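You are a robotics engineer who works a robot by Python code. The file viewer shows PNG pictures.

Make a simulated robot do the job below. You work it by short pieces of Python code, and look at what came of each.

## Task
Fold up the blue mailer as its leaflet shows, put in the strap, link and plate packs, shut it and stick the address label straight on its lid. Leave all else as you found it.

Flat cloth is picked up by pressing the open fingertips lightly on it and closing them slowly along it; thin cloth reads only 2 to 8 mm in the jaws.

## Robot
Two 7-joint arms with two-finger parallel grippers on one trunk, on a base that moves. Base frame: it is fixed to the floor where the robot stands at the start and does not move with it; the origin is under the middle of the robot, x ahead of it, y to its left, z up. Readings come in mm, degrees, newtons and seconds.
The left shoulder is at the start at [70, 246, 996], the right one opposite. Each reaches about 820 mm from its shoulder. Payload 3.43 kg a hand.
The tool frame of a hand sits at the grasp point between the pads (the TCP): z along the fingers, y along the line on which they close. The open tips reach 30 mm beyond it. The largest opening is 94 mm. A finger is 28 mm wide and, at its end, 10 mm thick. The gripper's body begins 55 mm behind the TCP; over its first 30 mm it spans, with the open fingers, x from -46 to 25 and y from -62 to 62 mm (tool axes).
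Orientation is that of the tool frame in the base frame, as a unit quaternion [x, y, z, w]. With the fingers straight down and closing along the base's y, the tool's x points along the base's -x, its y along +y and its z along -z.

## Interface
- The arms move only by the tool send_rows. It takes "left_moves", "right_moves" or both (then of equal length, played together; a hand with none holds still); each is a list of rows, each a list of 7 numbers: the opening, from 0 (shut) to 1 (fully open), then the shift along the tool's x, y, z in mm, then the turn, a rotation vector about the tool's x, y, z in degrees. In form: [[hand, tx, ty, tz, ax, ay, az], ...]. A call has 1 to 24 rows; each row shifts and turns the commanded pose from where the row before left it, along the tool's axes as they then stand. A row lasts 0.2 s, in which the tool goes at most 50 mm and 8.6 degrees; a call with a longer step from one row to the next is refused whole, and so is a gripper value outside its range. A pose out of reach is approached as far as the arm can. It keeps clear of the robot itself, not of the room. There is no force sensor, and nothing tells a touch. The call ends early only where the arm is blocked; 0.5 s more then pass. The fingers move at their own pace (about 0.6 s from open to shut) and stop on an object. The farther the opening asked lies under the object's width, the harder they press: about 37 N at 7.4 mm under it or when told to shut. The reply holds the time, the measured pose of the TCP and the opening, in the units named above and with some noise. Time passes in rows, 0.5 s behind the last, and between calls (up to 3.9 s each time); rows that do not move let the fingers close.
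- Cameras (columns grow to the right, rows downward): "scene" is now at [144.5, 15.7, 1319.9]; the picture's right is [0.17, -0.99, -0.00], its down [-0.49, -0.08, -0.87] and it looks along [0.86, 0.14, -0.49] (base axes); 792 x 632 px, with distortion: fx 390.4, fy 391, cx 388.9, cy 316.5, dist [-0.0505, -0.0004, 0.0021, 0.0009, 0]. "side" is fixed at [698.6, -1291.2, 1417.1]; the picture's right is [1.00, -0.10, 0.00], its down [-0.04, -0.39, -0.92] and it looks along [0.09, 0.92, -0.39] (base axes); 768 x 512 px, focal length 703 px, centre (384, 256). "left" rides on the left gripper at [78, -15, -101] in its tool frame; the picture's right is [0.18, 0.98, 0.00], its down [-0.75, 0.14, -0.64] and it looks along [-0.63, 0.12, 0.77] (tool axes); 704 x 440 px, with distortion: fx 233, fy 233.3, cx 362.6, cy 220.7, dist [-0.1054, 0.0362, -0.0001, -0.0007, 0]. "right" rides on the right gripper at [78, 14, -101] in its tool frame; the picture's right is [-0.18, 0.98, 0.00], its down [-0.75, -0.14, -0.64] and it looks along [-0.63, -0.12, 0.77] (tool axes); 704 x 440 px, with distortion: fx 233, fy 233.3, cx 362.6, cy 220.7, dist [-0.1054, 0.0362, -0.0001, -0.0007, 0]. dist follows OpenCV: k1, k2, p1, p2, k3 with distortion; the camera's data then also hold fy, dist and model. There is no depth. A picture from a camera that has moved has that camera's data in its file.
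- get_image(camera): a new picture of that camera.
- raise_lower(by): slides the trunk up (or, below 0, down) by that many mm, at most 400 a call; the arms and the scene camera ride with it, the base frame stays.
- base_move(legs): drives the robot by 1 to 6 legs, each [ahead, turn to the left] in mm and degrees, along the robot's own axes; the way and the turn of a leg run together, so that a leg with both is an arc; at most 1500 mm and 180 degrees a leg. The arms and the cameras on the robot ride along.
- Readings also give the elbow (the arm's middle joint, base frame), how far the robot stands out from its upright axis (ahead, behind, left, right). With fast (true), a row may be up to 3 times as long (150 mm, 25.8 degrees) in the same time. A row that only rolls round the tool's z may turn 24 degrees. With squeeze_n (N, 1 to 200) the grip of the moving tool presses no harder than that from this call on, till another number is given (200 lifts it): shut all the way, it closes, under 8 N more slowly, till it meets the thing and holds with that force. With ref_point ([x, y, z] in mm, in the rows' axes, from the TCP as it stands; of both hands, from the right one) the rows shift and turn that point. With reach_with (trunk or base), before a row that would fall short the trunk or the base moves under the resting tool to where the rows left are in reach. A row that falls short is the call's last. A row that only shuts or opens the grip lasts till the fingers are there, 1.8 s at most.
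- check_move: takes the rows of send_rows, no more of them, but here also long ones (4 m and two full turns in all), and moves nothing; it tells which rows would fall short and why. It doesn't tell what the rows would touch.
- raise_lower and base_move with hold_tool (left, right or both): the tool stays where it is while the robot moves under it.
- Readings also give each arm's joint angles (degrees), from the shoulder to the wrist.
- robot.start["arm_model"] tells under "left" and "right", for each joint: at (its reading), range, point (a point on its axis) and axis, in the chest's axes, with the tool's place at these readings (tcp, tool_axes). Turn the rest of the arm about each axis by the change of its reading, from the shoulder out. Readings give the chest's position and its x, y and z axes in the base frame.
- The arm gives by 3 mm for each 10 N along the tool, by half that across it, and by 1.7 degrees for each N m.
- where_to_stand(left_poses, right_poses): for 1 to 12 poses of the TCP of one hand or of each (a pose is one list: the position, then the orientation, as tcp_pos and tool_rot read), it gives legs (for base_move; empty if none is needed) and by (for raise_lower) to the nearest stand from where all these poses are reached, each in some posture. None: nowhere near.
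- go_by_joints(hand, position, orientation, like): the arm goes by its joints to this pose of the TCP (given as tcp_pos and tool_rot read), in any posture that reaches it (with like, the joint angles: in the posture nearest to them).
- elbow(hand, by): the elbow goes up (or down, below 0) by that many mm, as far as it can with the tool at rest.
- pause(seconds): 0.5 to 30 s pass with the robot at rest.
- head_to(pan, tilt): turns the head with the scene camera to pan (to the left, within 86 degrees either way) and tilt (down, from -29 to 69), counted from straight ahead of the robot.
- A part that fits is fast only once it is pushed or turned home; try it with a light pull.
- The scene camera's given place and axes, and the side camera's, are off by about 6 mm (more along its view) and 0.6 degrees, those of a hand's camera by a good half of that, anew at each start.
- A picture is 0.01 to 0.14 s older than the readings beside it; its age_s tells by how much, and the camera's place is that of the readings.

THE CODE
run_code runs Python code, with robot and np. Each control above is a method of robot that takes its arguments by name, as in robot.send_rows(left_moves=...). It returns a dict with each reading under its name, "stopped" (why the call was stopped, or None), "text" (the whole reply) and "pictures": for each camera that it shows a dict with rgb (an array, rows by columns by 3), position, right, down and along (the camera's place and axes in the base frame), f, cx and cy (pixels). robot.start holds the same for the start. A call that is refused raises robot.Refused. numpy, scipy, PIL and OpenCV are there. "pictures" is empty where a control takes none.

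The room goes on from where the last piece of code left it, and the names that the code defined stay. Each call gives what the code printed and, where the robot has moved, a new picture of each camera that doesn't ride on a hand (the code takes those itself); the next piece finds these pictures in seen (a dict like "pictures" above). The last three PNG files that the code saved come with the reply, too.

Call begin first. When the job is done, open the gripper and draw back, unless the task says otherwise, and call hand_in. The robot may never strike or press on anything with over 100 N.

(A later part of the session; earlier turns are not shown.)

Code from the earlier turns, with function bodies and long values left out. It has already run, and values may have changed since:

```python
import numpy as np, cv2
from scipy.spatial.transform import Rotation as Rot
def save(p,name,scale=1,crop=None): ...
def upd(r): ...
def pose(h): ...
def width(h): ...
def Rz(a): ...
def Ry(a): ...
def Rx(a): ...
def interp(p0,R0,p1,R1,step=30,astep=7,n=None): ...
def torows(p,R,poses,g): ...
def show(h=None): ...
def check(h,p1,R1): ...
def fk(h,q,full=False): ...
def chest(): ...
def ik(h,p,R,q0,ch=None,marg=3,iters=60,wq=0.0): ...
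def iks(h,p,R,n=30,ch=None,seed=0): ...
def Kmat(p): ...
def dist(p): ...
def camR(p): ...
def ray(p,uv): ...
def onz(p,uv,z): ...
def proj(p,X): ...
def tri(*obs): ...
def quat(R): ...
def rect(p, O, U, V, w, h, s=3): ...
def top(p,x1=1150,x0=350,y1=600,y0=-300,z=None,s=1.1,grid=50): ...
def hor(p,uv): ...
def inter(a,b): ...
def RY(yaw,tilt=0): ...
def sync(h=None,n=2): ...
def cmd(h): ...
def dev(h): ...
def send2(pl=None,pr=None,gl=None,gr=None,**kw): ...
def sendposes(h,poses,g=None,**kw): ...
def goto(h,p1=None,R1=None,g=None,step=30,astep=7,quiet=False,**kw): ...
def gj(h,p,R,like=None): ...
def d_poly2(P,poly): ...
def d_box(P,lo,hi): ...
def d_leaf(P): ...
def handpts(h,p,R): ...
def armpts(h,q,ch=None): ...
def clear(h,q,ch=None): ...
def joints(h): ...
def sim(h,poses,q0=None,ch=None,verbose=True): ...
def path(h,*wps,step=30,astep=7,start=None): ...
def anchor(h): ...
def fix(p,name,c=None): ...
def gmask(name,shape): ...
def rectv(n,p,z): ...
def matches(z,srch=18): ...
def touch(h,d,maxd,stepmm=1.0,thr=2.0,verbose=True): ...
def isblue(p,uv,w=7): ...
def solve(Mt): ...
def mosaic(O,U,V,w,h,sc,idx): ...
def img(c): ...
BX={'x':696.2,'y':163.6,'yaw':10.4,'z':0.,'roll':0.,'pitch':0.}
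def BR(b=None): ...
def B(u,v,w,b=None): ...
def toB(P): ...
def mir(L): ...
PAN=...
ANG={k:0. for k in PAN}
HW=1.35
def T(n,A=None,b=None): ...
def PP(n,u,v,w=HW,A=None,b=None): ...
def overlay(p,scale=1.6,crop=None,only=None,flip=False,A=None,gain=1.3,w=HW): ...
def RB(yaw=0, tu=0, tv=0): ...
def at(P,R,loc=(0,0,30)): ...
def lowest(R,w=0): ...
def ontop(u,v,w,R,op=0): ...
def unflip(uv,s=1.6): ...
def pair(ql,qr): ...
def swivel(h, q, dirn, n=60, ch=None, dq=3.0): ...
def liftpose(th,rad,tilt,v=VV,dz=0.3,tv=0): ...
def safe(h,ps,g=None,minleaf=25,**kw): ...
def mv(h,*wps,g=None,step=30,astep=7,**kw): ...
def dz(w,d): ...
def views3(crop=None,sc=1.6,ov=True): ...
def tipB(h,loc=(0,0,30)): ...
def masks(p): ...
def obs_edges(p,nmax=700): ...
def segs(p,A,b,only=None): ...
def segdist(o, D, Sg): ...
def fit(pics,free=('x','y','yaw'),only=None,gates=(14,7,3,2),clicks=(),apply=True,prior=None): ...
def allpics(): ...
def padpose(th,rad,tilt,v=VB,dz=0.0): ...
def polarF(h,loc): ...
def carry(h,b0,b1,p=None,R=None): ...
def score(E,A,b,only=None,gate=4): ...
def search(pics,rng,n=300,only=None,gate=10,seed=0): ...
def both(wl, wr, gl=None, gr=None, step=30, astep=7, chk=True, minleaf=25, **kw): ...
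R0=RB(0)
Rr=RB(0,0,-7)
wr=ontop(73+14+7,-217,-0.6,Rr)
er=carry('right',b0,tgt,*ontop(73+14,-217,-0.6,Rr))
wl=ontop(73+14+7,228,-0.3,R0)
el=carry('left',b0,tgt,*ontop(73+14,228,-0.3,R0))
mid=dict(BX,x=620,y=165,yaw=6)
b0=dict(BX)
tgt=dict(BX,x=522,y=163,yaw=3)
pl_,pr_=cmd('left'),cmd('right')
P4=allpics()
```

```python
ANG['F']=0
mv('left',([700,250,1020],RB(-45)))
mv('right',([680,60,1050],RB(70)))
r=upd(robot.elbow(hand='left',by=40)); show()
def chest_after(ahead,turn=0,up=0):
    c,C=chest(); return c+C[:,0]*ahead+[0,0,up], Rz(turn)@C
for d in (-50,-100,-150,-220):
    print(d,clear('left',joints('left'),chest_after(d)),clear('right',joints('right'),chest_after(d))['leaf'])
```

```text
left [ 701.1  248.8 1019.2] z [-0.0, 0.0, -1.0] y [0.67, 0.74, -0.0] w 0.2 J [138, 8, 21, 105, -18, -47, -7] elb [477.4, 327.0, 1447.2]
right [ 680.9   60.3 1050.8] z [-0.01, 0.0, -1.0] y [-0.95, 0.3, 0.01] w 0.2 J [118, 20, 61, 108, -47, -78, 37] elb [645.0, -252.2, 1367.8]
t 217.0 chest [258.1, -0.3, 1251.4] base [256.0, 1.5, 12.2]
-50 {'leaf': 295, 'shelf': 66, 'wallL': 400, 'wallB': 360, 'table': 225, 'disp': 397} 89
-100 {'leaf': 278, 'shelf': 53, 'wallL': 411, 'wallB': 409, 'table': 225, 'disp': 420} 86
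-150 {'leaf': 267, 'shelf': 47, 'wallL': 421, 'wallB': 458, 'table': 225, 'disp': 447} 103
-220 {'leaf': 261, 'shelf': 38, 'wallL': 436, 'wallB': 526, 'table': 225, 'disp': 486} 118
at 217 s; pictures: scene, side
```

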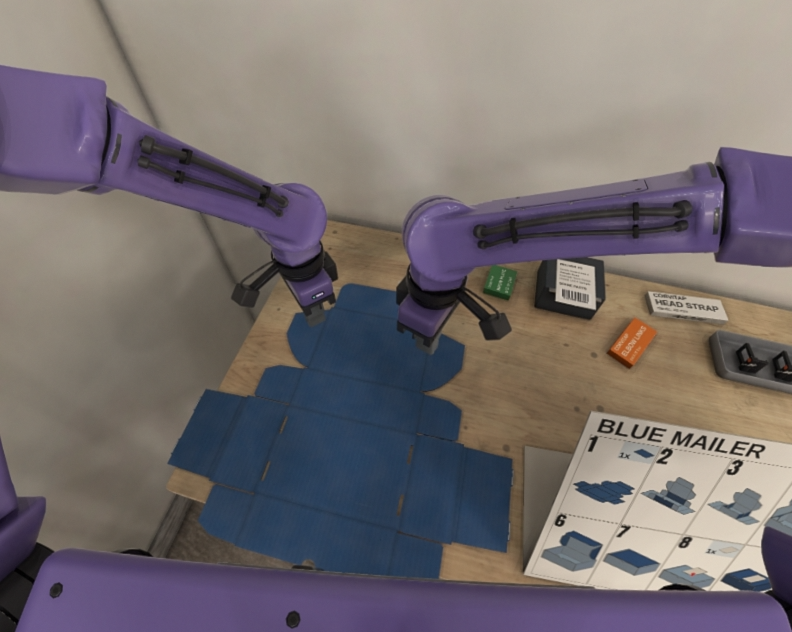

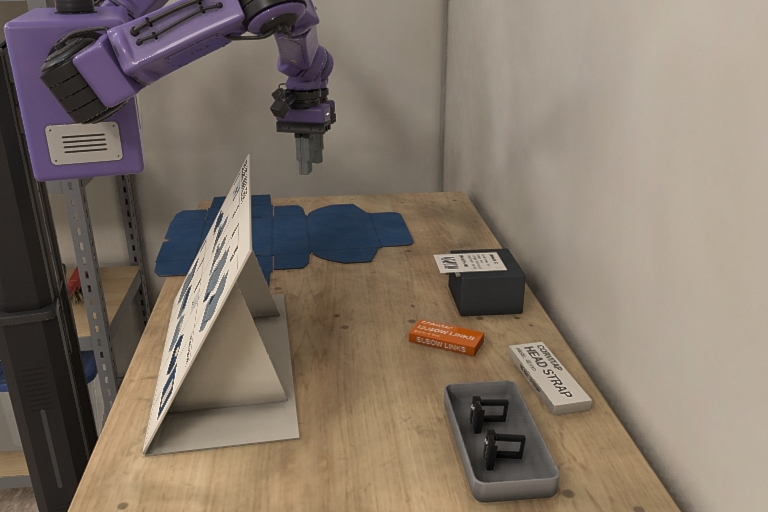

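```python
def drive(legs,**kw):
    r=upd(robot.base_move(legs=legs,**kw)); print('drive',r['stopped'],r['robot x, y, heading']); sync(); 
    if 'hold_tool' not in kw: anchor('left'); anchor('right')
drive([[-210,0]]); show()
P4=allpics(); fit([P4['left'],P4['right'],P4['scene']],gates=(20,10,5,2))
OP=60; VB=-50
def under(th,depth,tilt,op=OP):
    # wall's lower edge rides on the outer pad, 'depth' above its tip
    R=RB(90,tilt,0); t=np.radians(th); return at(B(-76.5-78.5*np.cos(t),VB,78.5*np.sin(t)),R,(0,op/2,30-depth))
holdL=ontop(25,0,2.7,RB(-90,-10,-10))
ql,_,_=sim('left',path('left',dz(holdL,50),holdL))
u0=under(0,22,38); s0=(u0[0]+[-14,0,0],u0[1]); print(u0[0], u0[0]+u0[1]@[0,30,30], u0[0]+u0[1]@[0,-30,30])
qr,_,_=sim('right',path('right',(s0[0]+[0,0,90],RB(90,20)),dz(s0,50),s0,u0)); print(pair(ql,qr))
for th in (15,30,45,52):
    qr,_,_=sim('right',[under(th,22,38)],qr); print(pair(ql,qr))
def pinchF(th,v=VB,rad=73):
    R=RB(90,90-th,0); t=np.radians(th); return (B(-76.5-rad*np.cos(t),v,HW+rad*np.sin(t)),R)
for th in (60,75,90,105,120,135):
    qr,_,_=sim('right',[pinchF(th)],qr)
```

```text
drive None [48.6, -46.4, 12.1]
left [ 492.4  204.  1020.4] z [-0.0, 0.0, -1.0] y [0.67, 0.74, -0.0] w 0.2 J [138, 7, 20, 105, -17, -47, -8] elb [271.1, 282.0, 1446.1]
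right [ 472.2   14.5 1050.2] z [-0.0, 0.0, -1.0] y [-0.95, 0.3, 0.0] w 0.2 J [121, 19, 58, 108, -45, -74, 35] elb [432.6, -287.5, 1381.8]
t 221.6 chest [49.7, -44.8, 1251.2] base [48.6, -46.4, 12.1]
fit {'x': (522.3, 0.1), 'y': (164.4, 0.1), 'yaw': (2.7, 0.0)} n [(536, 700), (511, 700), (387, 700)] rms 0.82
sim left err 0.0 q [100, 11, 37, 69, -21, -63, -54] {'shelf': 30, 'table': 74}
[388.5 108.1 874.8] [383.4 107.8 832.7] [430.6 110.  869.6]
sim right err 0.1 q [96, -21, 48, 100, -96, -87, 80] {}
103
sim right err 0.0 q [99, -19, 50, 102, -94, -88, 79] {}
102
sim right err 0.0 q [102, -17, 52, 104, -93, -88, 77] {}
97
sim right err 0.0 q [104, -15, 54, 104, -92, -88, 74] {}
88
sim right err 0.1 q [105, -14, 54, 104, -92, -87, 73] {}
84
sim right err 0.0 q [100, -11, 55, 102, -91, -82, 66] {}
sim right err 0.0 q [98, -2, 60, 97, -80, -75, 45] {}
sim right err 0.0 q [93, 2, 65, 88, -64, -77, 25] {}
sim right err 0.0 q [87, 2, 69, 73, -46, -86, 10] {'leaf': 70}
sim right err 0.0 q [80, -4, 72, 50, -28, -102, 1] {'leaf': 57}
sim right err 35.7 q [69, -22, 43, 3, 23, -132, -4] {'leaf': 78, 'table': 46}
at 222 s; pictures: scene, side
```

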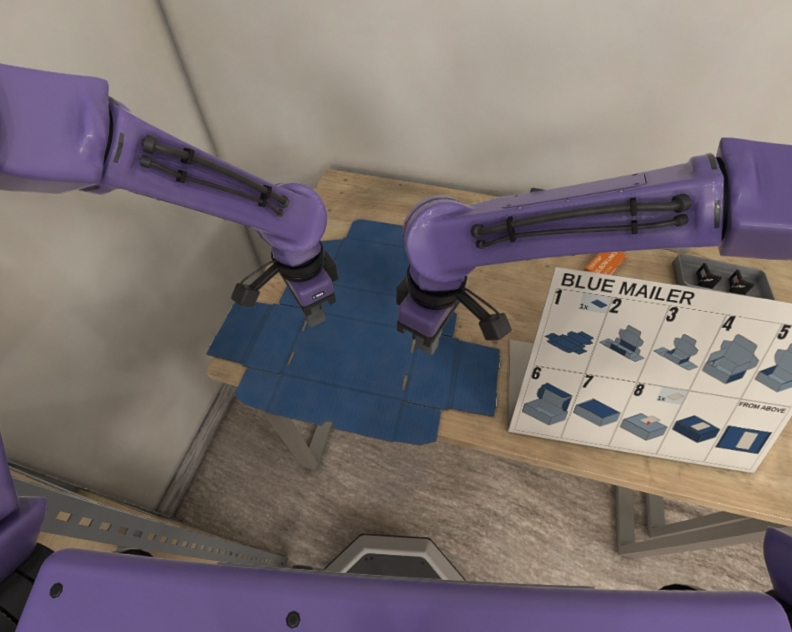

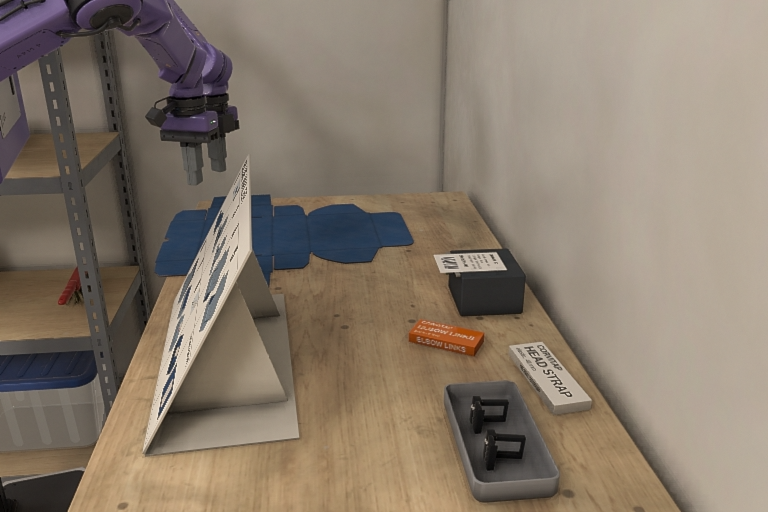

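```python
s0=(u0[0]+[-27,0,0],u0[1])
mv('right',(s0[0]+[0,-20,120],RB(90,20)),g=OP/94)
mv('left',dz(holdL,50),dz(holdL,10)); mv('left',dz(holdL,-3.5),step=4); print(dev('left')[0],clear('left',joints('left'))['shelf'])
mv('right',dz(s0,50),dz(s0,-3),step=20); mv('right',u0,step=8)
safe('right',[under(t,22,38) for t in (4,8,13,18,24,30,36,42,47,52)]); print(dev('right'))
ANG['F']=52
P4=allpics(); fit([P4['left'],P4['right'],P4['scene']],free=('x','y','yaw','F'),gates=(14,7,3,2)); save(overlay(P4['left'],flip=True),'l'); save(overlay(P4['right'],flip=True),'r')
```

```text
[ 1.1 -0.9  2.4] 42
(array([-1.9, -0.6,  0.6]), array([0. , 0.3, 0.4]))
fit {'x': (524.3, 0.2), 'y': (163.9, 0.1), 'yaw': (3.2, 0.0), 'F': (50.5, 0.1)} n [(248, 675), (660, 700), (503, 700)] rms 0.61
at 235 s; pictures: scene, side, l.png, r.png
```

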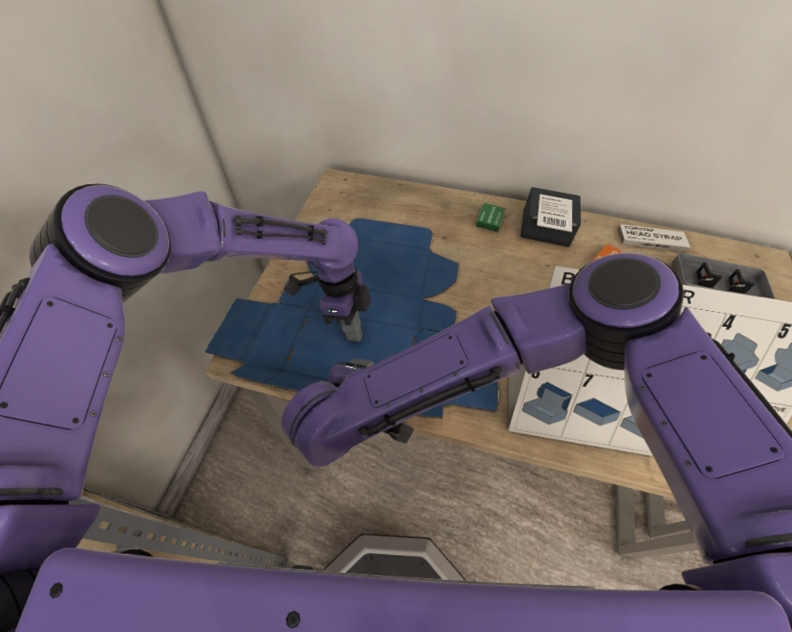

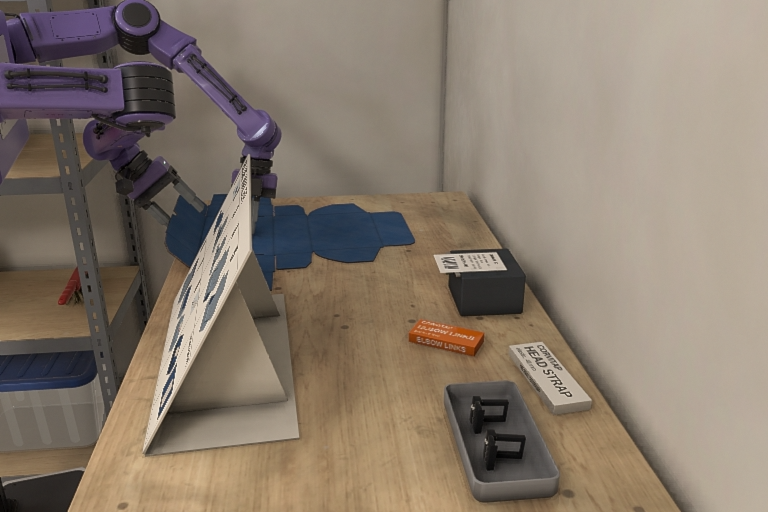

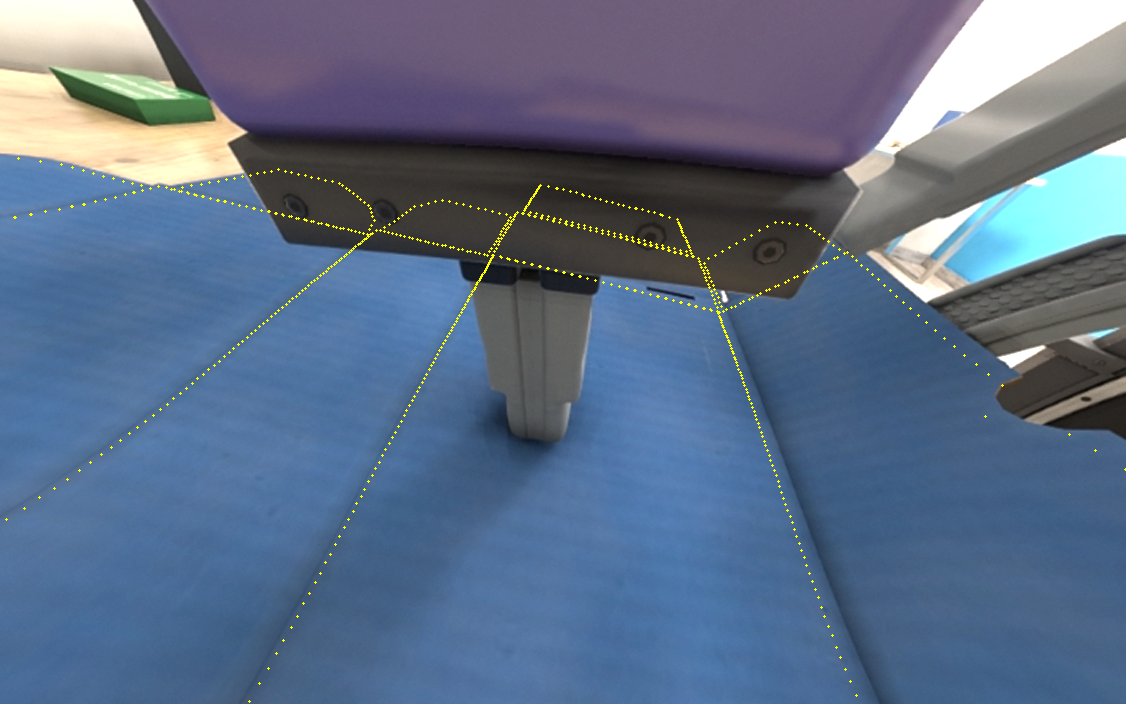

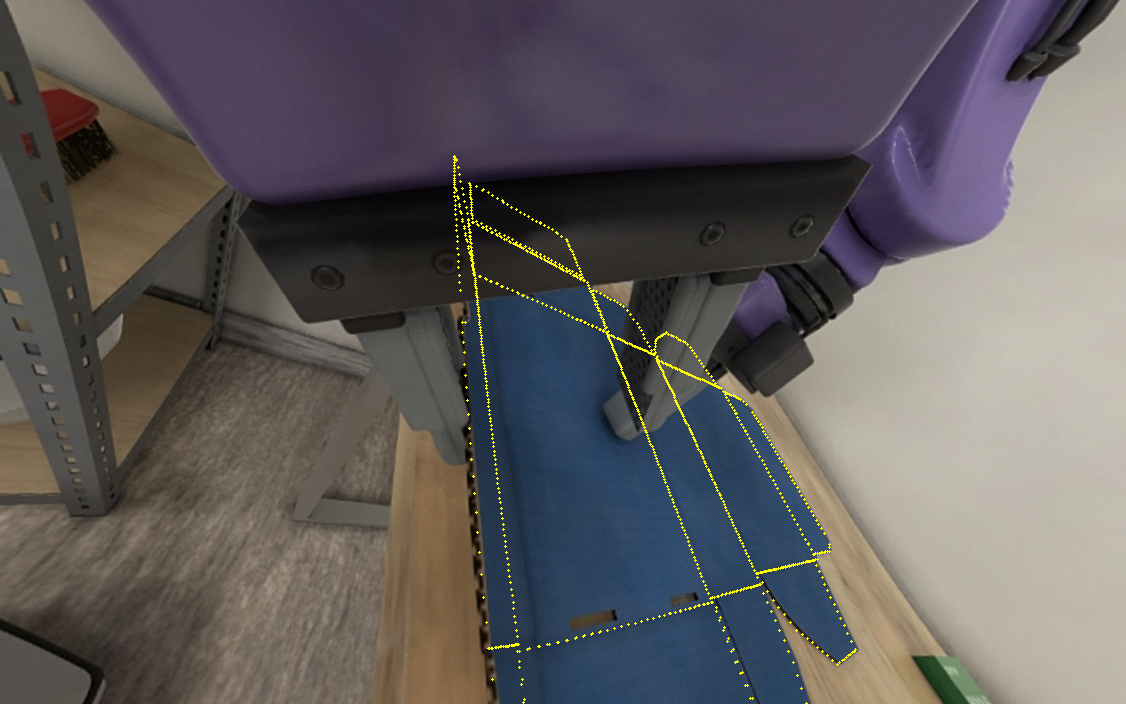

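```python
print(dev('left'),tipB('left'))
ops=[50,40,30,20,12,6,2.7]
safe('right',[under(52,22+(60-o)/57*12,38,op=o) for o in ops],g=[o/94 for o in ops[:-1]]+[0],squeeze_n=20)
safe('right',[cmd('right')]*3,g=0); print(width('right'),dev('right'),dev('left'))
P4=allpics(); save(P4['left']['rgb'][::-1,::-1],'l',1.6); save(P4['right']['rgb'][::-1,::-1],'r',1.6)
```

```text
(array([ 3.1, -1.2,  4.5]), array([ 0.2, -0.5,  0.2])) [26.4 -1.   7.7]
3.5 (array([1. , 0.2, 3.9]), array([-0.2, -1.2,  0.3])) (array([ 1.3, -0. ,  3.1]), array([ 0.3, -0.3,  0.2]))
at 238 s; pictures: scene, side, l.png, r.png
```

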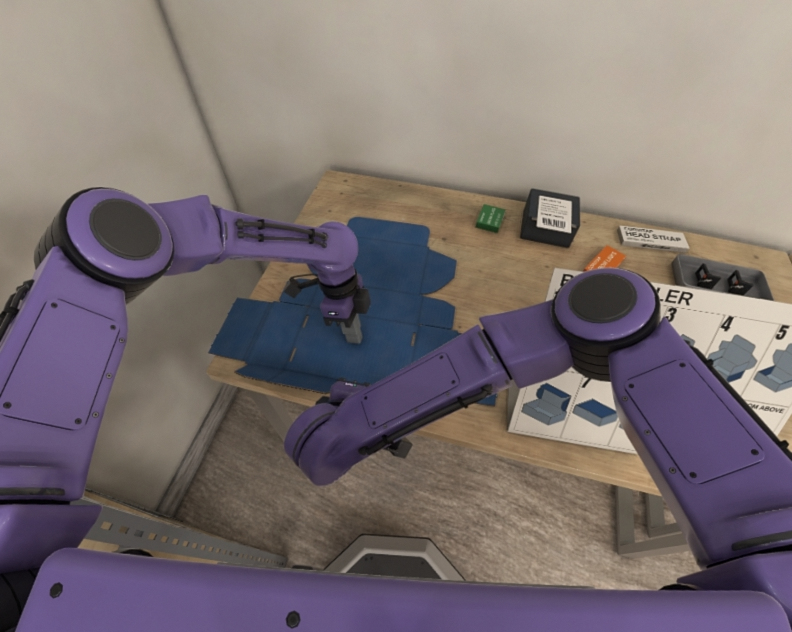

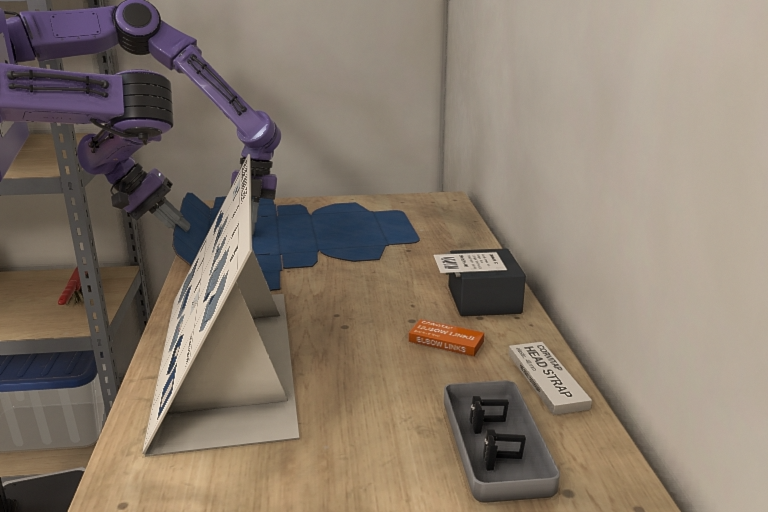

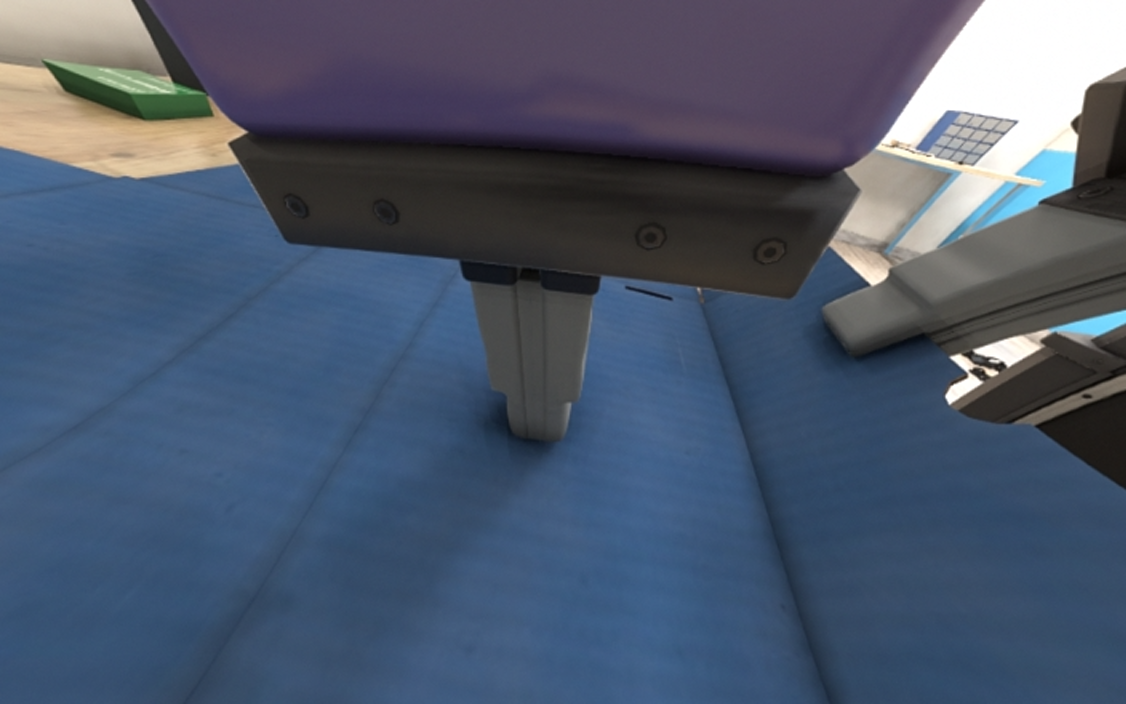

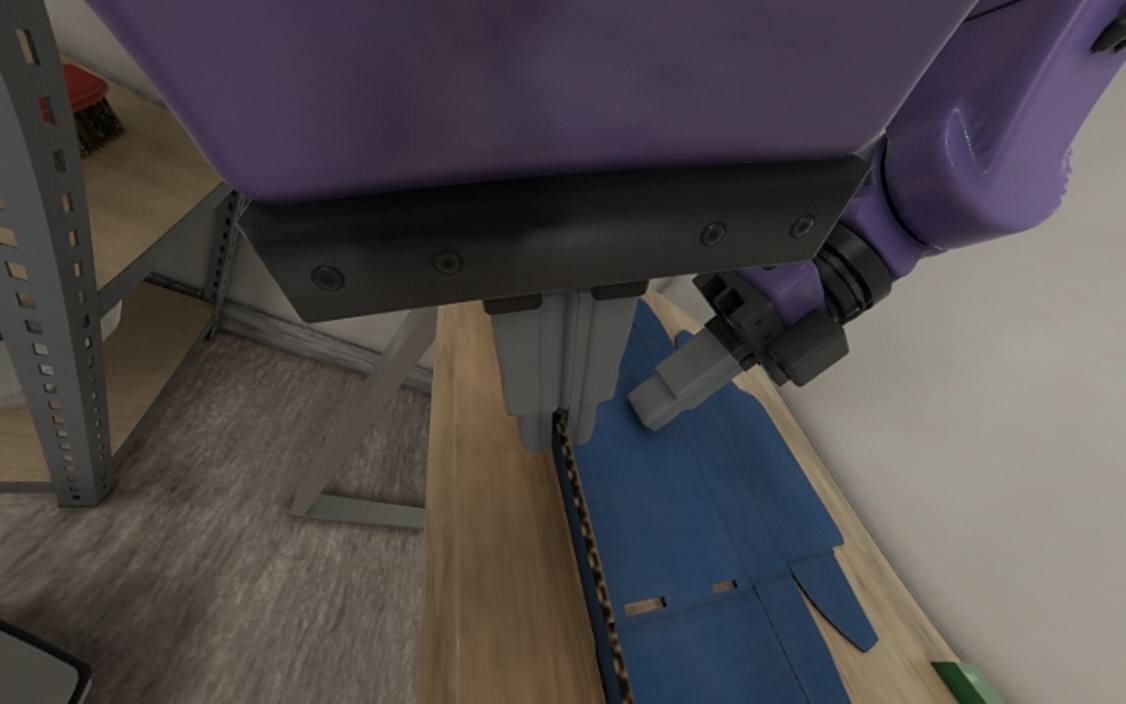

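```python
BX['x']+=11
fit([P4['left'],P4['right'],P4['scene']],free=('x','y','yaw','F'),gates=(14,7,3,2))
p,R=pose('right'); print('tcp',toB(p),'z',BR().T@R[:,2])
mv('left',(cmd('left')[0]+[0,0,30],None),([600,300,1000],RB(-90,0,-20)))
print(dev('right'),width('right'))
P4=allpics(); fit([P4['left'],P4['right'],P4['scene']],free=('x','y','yaw','F'),gates=(14,7,3,2)); save(overlay(P4['left'],flip=True),'l')
p,R=pose('right'); print('tcp',toB(p),'z',BR().T@R[:,2])
```

```text
fit {'x': (536.3, 0.1), 'y': (165.0, 0.1), 'yaw': (4.5, 0.0), 'F': (49.9, 0.1)} n [(258, 700), (546, 700), (537, 700)] rms 0.71
tcp [-133.3  -47.2   63.4] z [ 0.6 -0.  -0.8]
REFUSE left 0.0 [108.  30.  41.  66. -14. -71. -68.] {'leaf': 258, 'shelf': -5, 'wallL': 331, 'wallB': 436, 'table': 100, 'disp': 371}
Traceback (most recent call last):
  File "code50", line 5, in <module>
    mv('left',(cmd('left')[0]+[0,0,30],None),([600,300,1000],RB(-90,0,-20)))
    ~~^^^^^^^^^^^^^^^^^^^^^^^^^^^^^^^^^^^^^^^^^^^^^^^^^^^^^^^^^^^^^^^^^^^^^^
  File "code32", line 12, in mv
    return safe(h,path(h,*wps,step=step,astep=astep),g,**kw)
  File "code32", line 5, in safe
    print('REFUSE',h,round(e,1),np.round(q),w); raise RuntimeError('unsafe')
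                                                ^^^^^^^^^^^^^^^^^^^^^^^^^^^^
RuntimeError: unsafe
at 238 s; pictures: none, as the robot has not moved
```

```python
mv('left',(cmd('left')[0]+[0,0,30],None),([640,210,1010],RB(-90,0,0)))
print(dev('right'),width('right'),clear('left',joints('left')))
P4=allpics(); fit([P4['left'],P4['right'],P4['scene']],free=('x','y','yaw','F'),gates=(14,7,3,2)); save(overlay(P4['left'],flip=True),'l')
p,R=pose('right'); print('tcp',toB(p),'z',np.round(BR().T@R[:,2],2).tolist())
```

```text
(array([1. , 0.3, 3.8]), array([-0.2, -1.2,  0.3])) 3.5 {'leaf': 276, 'shelf': 50, 'wallL': 438, 'wallB': 392, 'table': 213, 'disp': 366}
fit {'x': (535.6, 0.1), 'y': (162.5, 0.2), 'yaw': (4.6, 0.0), 'F': (50.3, 0.1)} n [(468, 700), (541, 700), (529, 700)] rms 0.81
tcp [-132.4  -44.6   63.3] z [0.63, -0.01, -0.78]
at 241 s; pictures: scene, side, l.png
```

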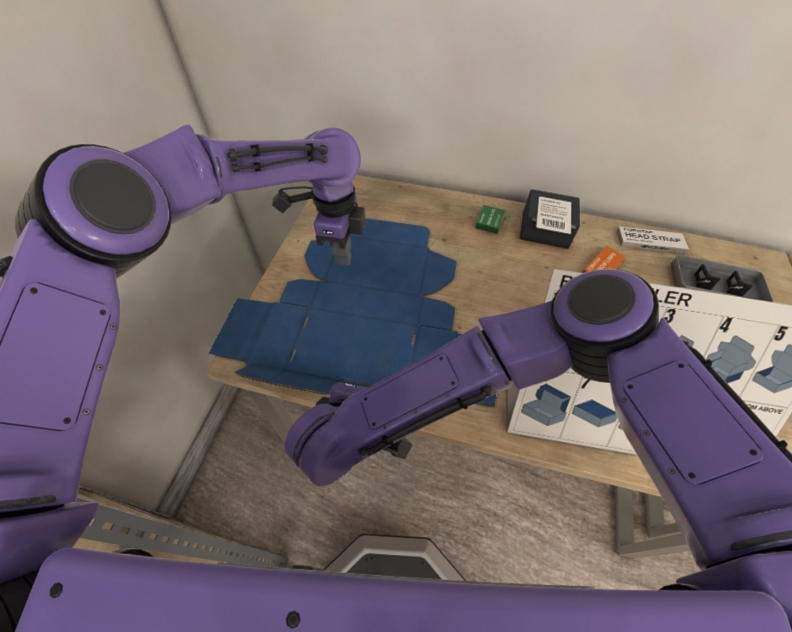

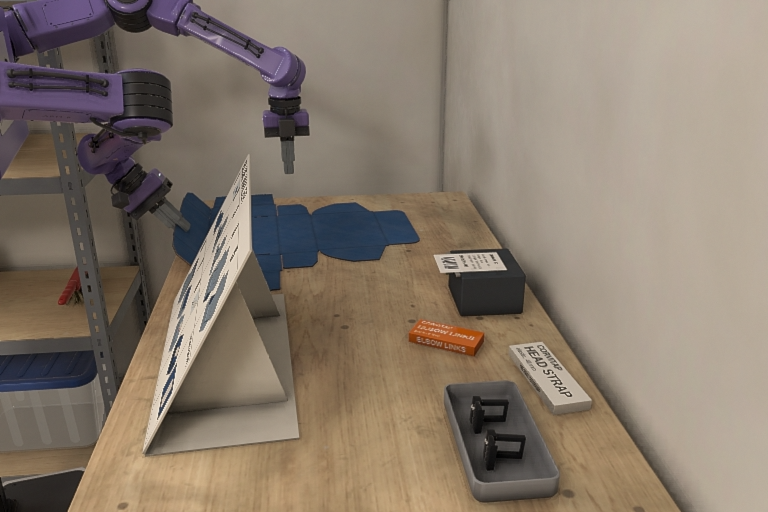

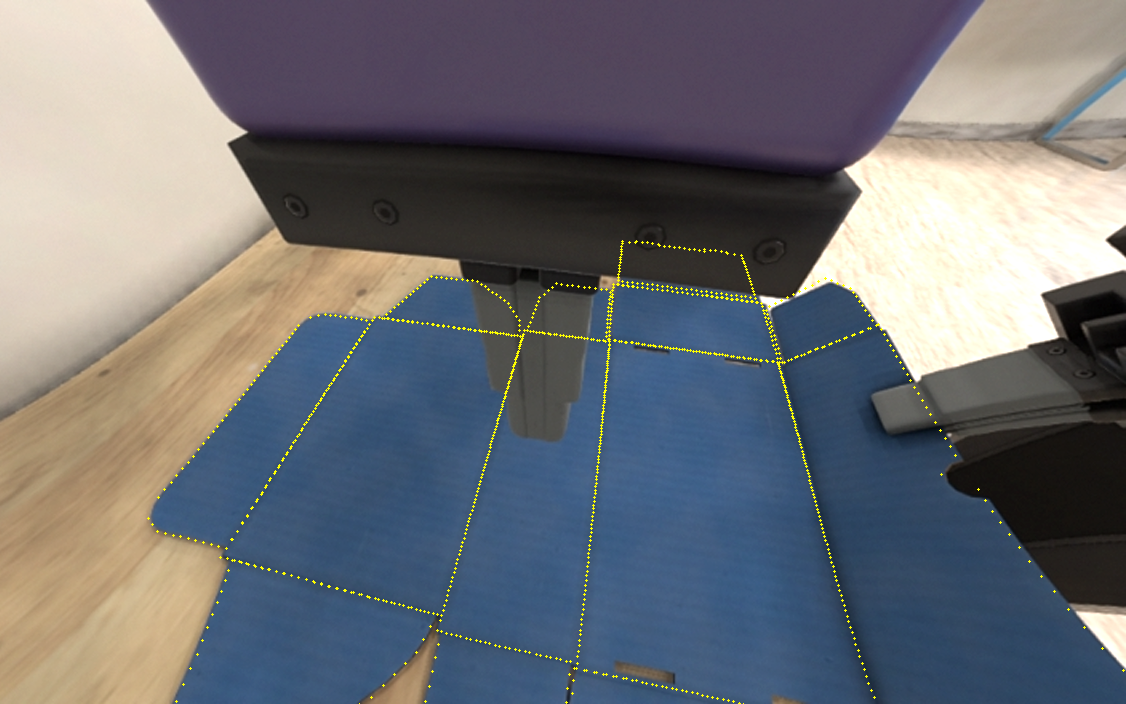

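```python
def hinge(n):
    par,hp,ax,_=PAN[n]; R,t=T(par); return R@np.array([*hp,HW])+t, R@np.array([*ax,0.])
def rotabout(pR,c,a,deg):
    D=Rot.from_rotvec(np.array(a)*np.radians(deg)).as_matrix(); return (D@(pR[0]-c)+c, D@pR[1])
def arc(pR,c,a,deg,step=4,off=(0,0,0)):
    n=max(1,int(np.ceil(abs(deg)/step))); return [(lambda w:(w[0]+np.array(off),w[1]))(rotabout(pR,c,a,deg*(i+1)/n)) for i in range(n)]
c,a=hinge('F'); g0=pose('right')
safe('right',arc(g0,c,a,40,off=(0,0,-2)),squeeze_n=30); print(dev('right'),width('right'))
ANG['F']=90
P4=allpics(); fit([P4['left'],P4['right'],P4['scene']],free=('x','y','yaw','F'),gates=(14,7,3,2))
p,R=pose('right'); print('tcp',toB(p),'z',np.round(BR().T@R[:,2],2).tolist())
safe('right',[cmd('right')]*4,g=[.2,.4,.7,.9]); upd(robot.pause(seconds=1))
P4=allpics(); search([P4['left'],P4['right']],dict(F=30),n=60); fit([P4['left'],P4['right'],P4['scene']],free=('x','y','yaw','F'),gates=(14,7,3,2)); save(overlay(P4['left'],flip=True),'l'); save(overlay(P4['right'],flip=True),'r')
```

```text
(array([1.6, 1.5, 1.5]), array([ 0.1, -0.4,  0.1])) 2.7
fit {'x': (534.7, 0.1), 'y': (162.0, 0.2), 'yaw': (4.6, 0.0), 'F': (89.9, 0.1)} n [(554, 700), (420, 700), (549, 700)] rms 0.83
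tcp [-77.  -42.8  84.3] z [-0.01, -0.01, -1.0]
fit {'x': (564.8, 0.1), 'y': (170.4, 0.1), 'yaw': (5.2, 0.0), 'F': (56.4, 0.1)} n [(522, 700), (486, 700), (502, 700)] rms 0.78
at 246 s; pictures: scene, side, l.png, r.png
```

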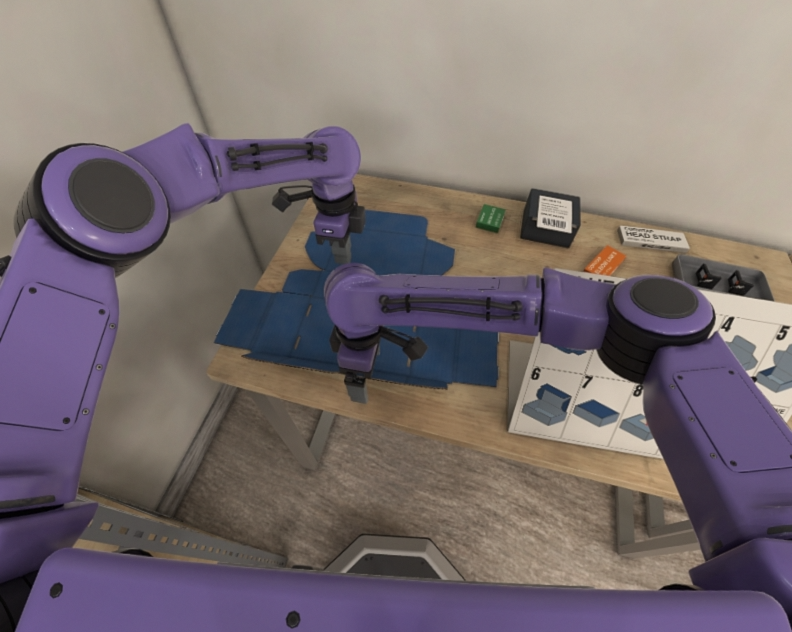

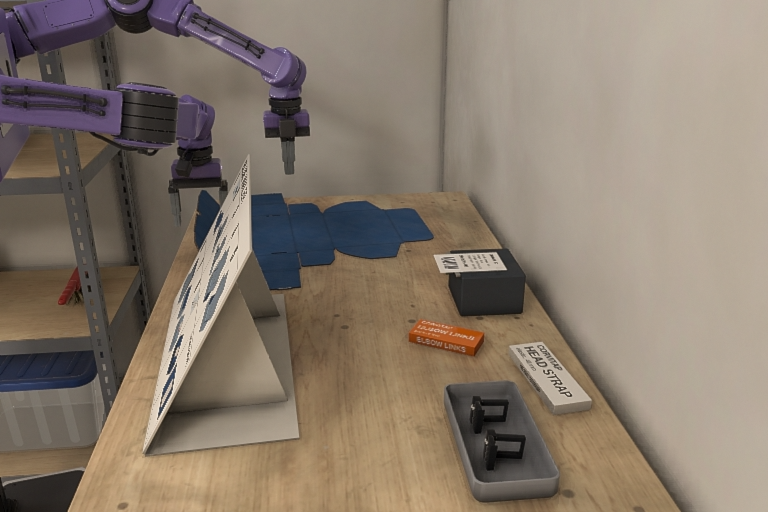

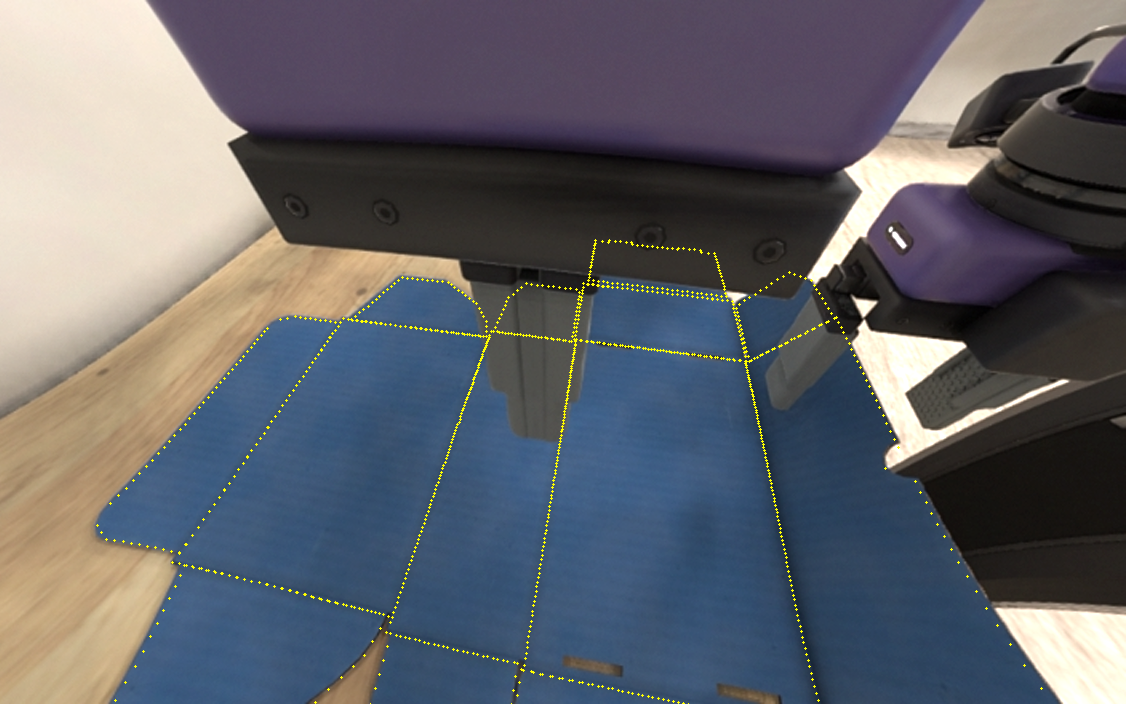

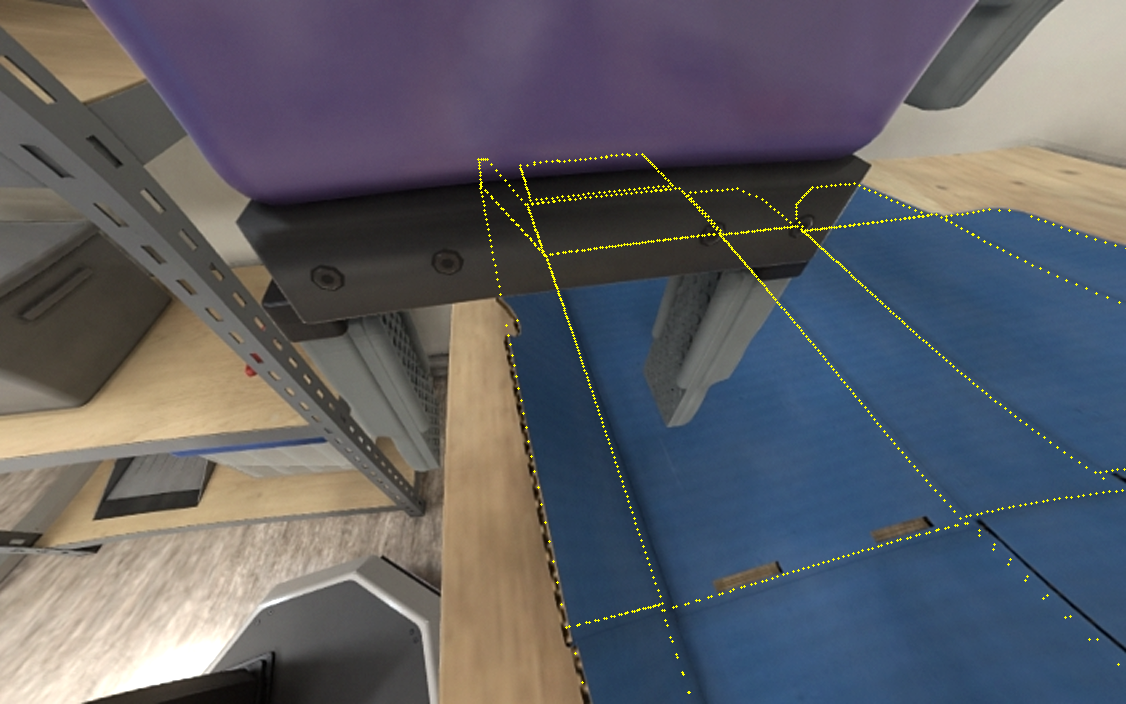

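```python
def pinchF(th,v=VB,rad=70,yaw=90):
    R=RB(yaw,90-th,0); t=np.radians(th); return (B(-76.5-rad*np.cos(t),v,HW+rad*np.sin(t)),R)
def back(w,d): return (w[0]-w[1][:,2]*d,w[1])
def grip(h,g,n=3,**kw):
    sendposes(h,[cmd(h)]*n,g,**kw); return width(h)
mv('right',(cmd('right')[0]+[0,0,45],None))
w=pinchF(ANG['F'],-50)
mv('right',back(w,55),g=0.35); mv('right',w,step=15)
print(grip('right',0,squeeze_n=30),dev('right'))
c,a=hinge('F'); g0=pose('right')
safe('right',arc(g0,c,a,90-ANG['F'],off=(0,0,-1.5))); ANG['F']=90; print(dev('right'),width('right'))
P4=allpics(); fit([P4['left'],P4['right'],P4['scene']],free=('x','y','yaw','F'),gates=(14,7,3,2))
b0=dict(BX); tgt=dict(BX,x=600,y=185,yaw=5)
ps=path('right',carry('right',b0,tgt),step=10); sim('right',ps)
```

```text
7.0 (array([-0. , -0.4, -0.5]), array([-0.2, -0.3,  0. ]))
(array([0.3, 0.1, 1.6]), array([-0.1, -0.4,  0.1])) 7.0
fit {'x': (568.1, 0.1), 'y': (165.7, 0.1), 'yaw': (5.9, 0.0), 'F': (87.5, 0.1)} n [(549, 700), (415, 700), (512, 700)] rms 0.74
sim right err 0.0 q [79, -1, 79, 66, -69, -91, 13] {'leaf': 65}
at 254 s; pictures: scene, side
```

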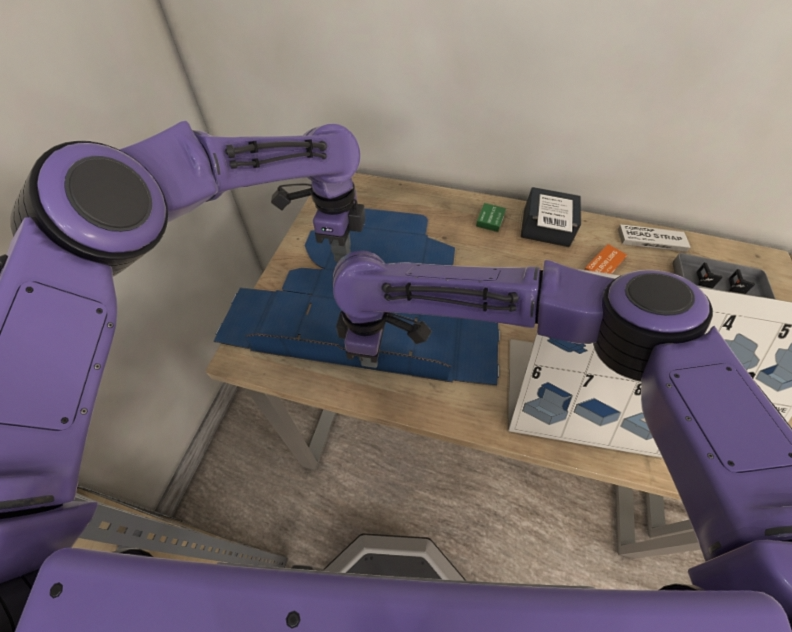

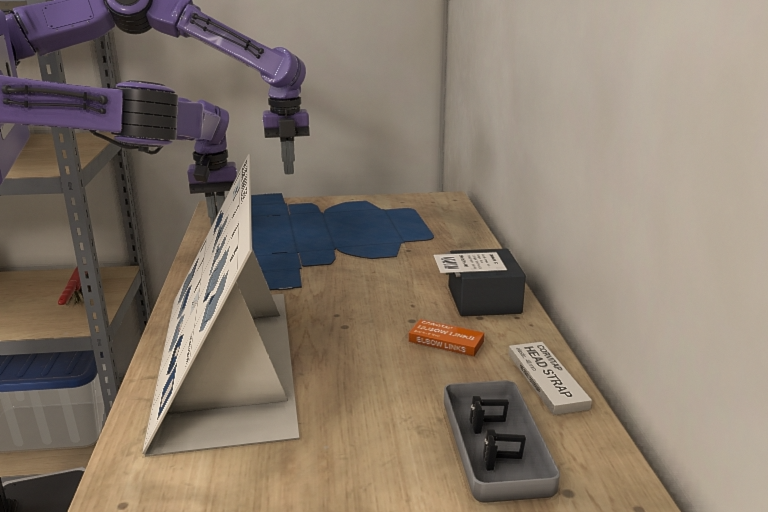

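```python
print(grip('right',0,n=5),dev('right'))
pr=img('right'); pl=img('left'); save(pr['rgb'][::-1,::-1],'r',4,(250,150,480,330)); save(pl['rgb'][::-1,::-1],'l',4,(420,130,660,330))
```

```text
7.0 (array([0.3, 0.1, 1.6]), array([-0.1, -0.4,  0.1]))
at 255 s; pictures: scene, side, r.png, l.png
```

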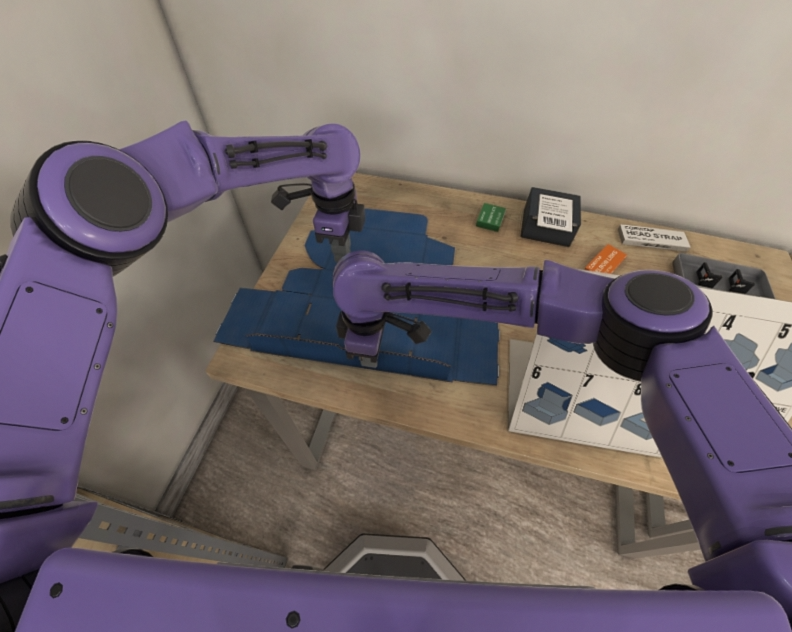

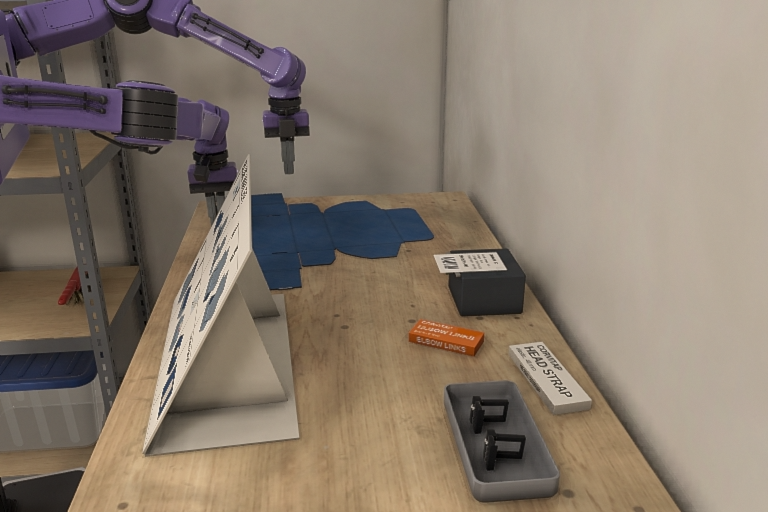

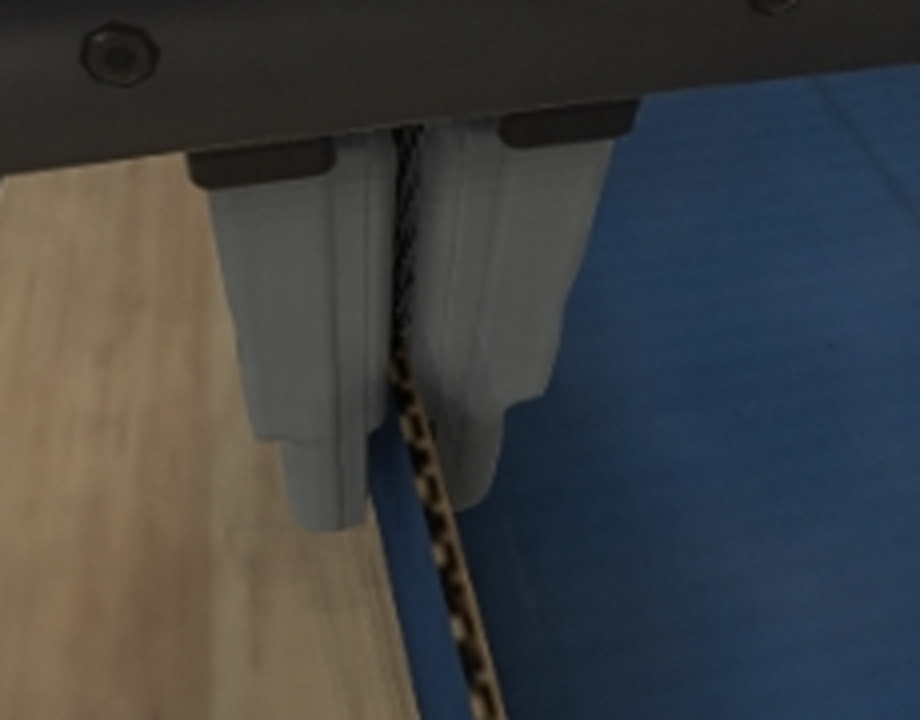

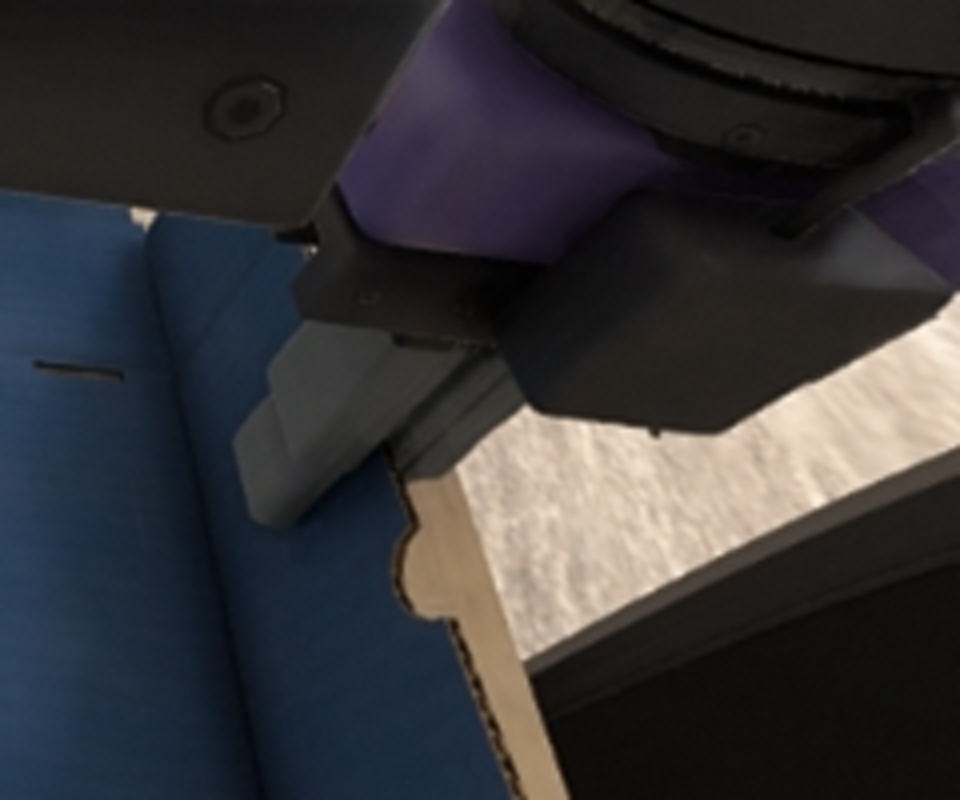

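```python
r=upd(robot.elbow(hand='right',by=70)); show('right')
# predict the right arm along the drive
q=joints('right')
for d in (50,100,150,200):
    ch=chest_after(d); q,e,_=ik('right',*cmd('right'),q,ch); print(d,np.round(q),clear('right',q,ch)['leaf'],clear('left',joints('left'),ch))
```

```text
right [493.2 113.3 921. ] z [0.01, 0.0, -1.0] y [-1.0, -0.1, -0.01] w 7.1 J [96, -1, 59, 79, -56, -72, 11] elb [443.9, -180.4, 1264.8]
t 256.5 chest [49.6, -45.6, 1249.9] base [48.6, -46.4, 12.1]
50 [100.  -1.  57.  90. -60. -68.  20.] 92 {'leaf': 290, 'shelf': 51, 'wallL': 425, 'wallB': 344, 'table': 213, 'disp': 353}
100 [103.  -2.  56.  99. -64. -65.  28.] 93 {'leaf': 310, 'shelf': 53, 'wallL': 415, 'wallB': 295, 'table': 213, 'disp': 346}
150 [105.  -4.  56. 107. -67. -62.  37.] 104 {'leaf': 336, 'shelf': 62, 'wallL': 405, 'wallB': 246, 'table': 213, 'disp': 347}
200 [108.  -7.  56. 114. -71. -59.  47.] 115 {'leaf': 367, 'shelf': 87, 'wallL': 394, 'wallB': 197, 'table': 213, 'disp': 354}
at 256 s; pictures: scene, side
```

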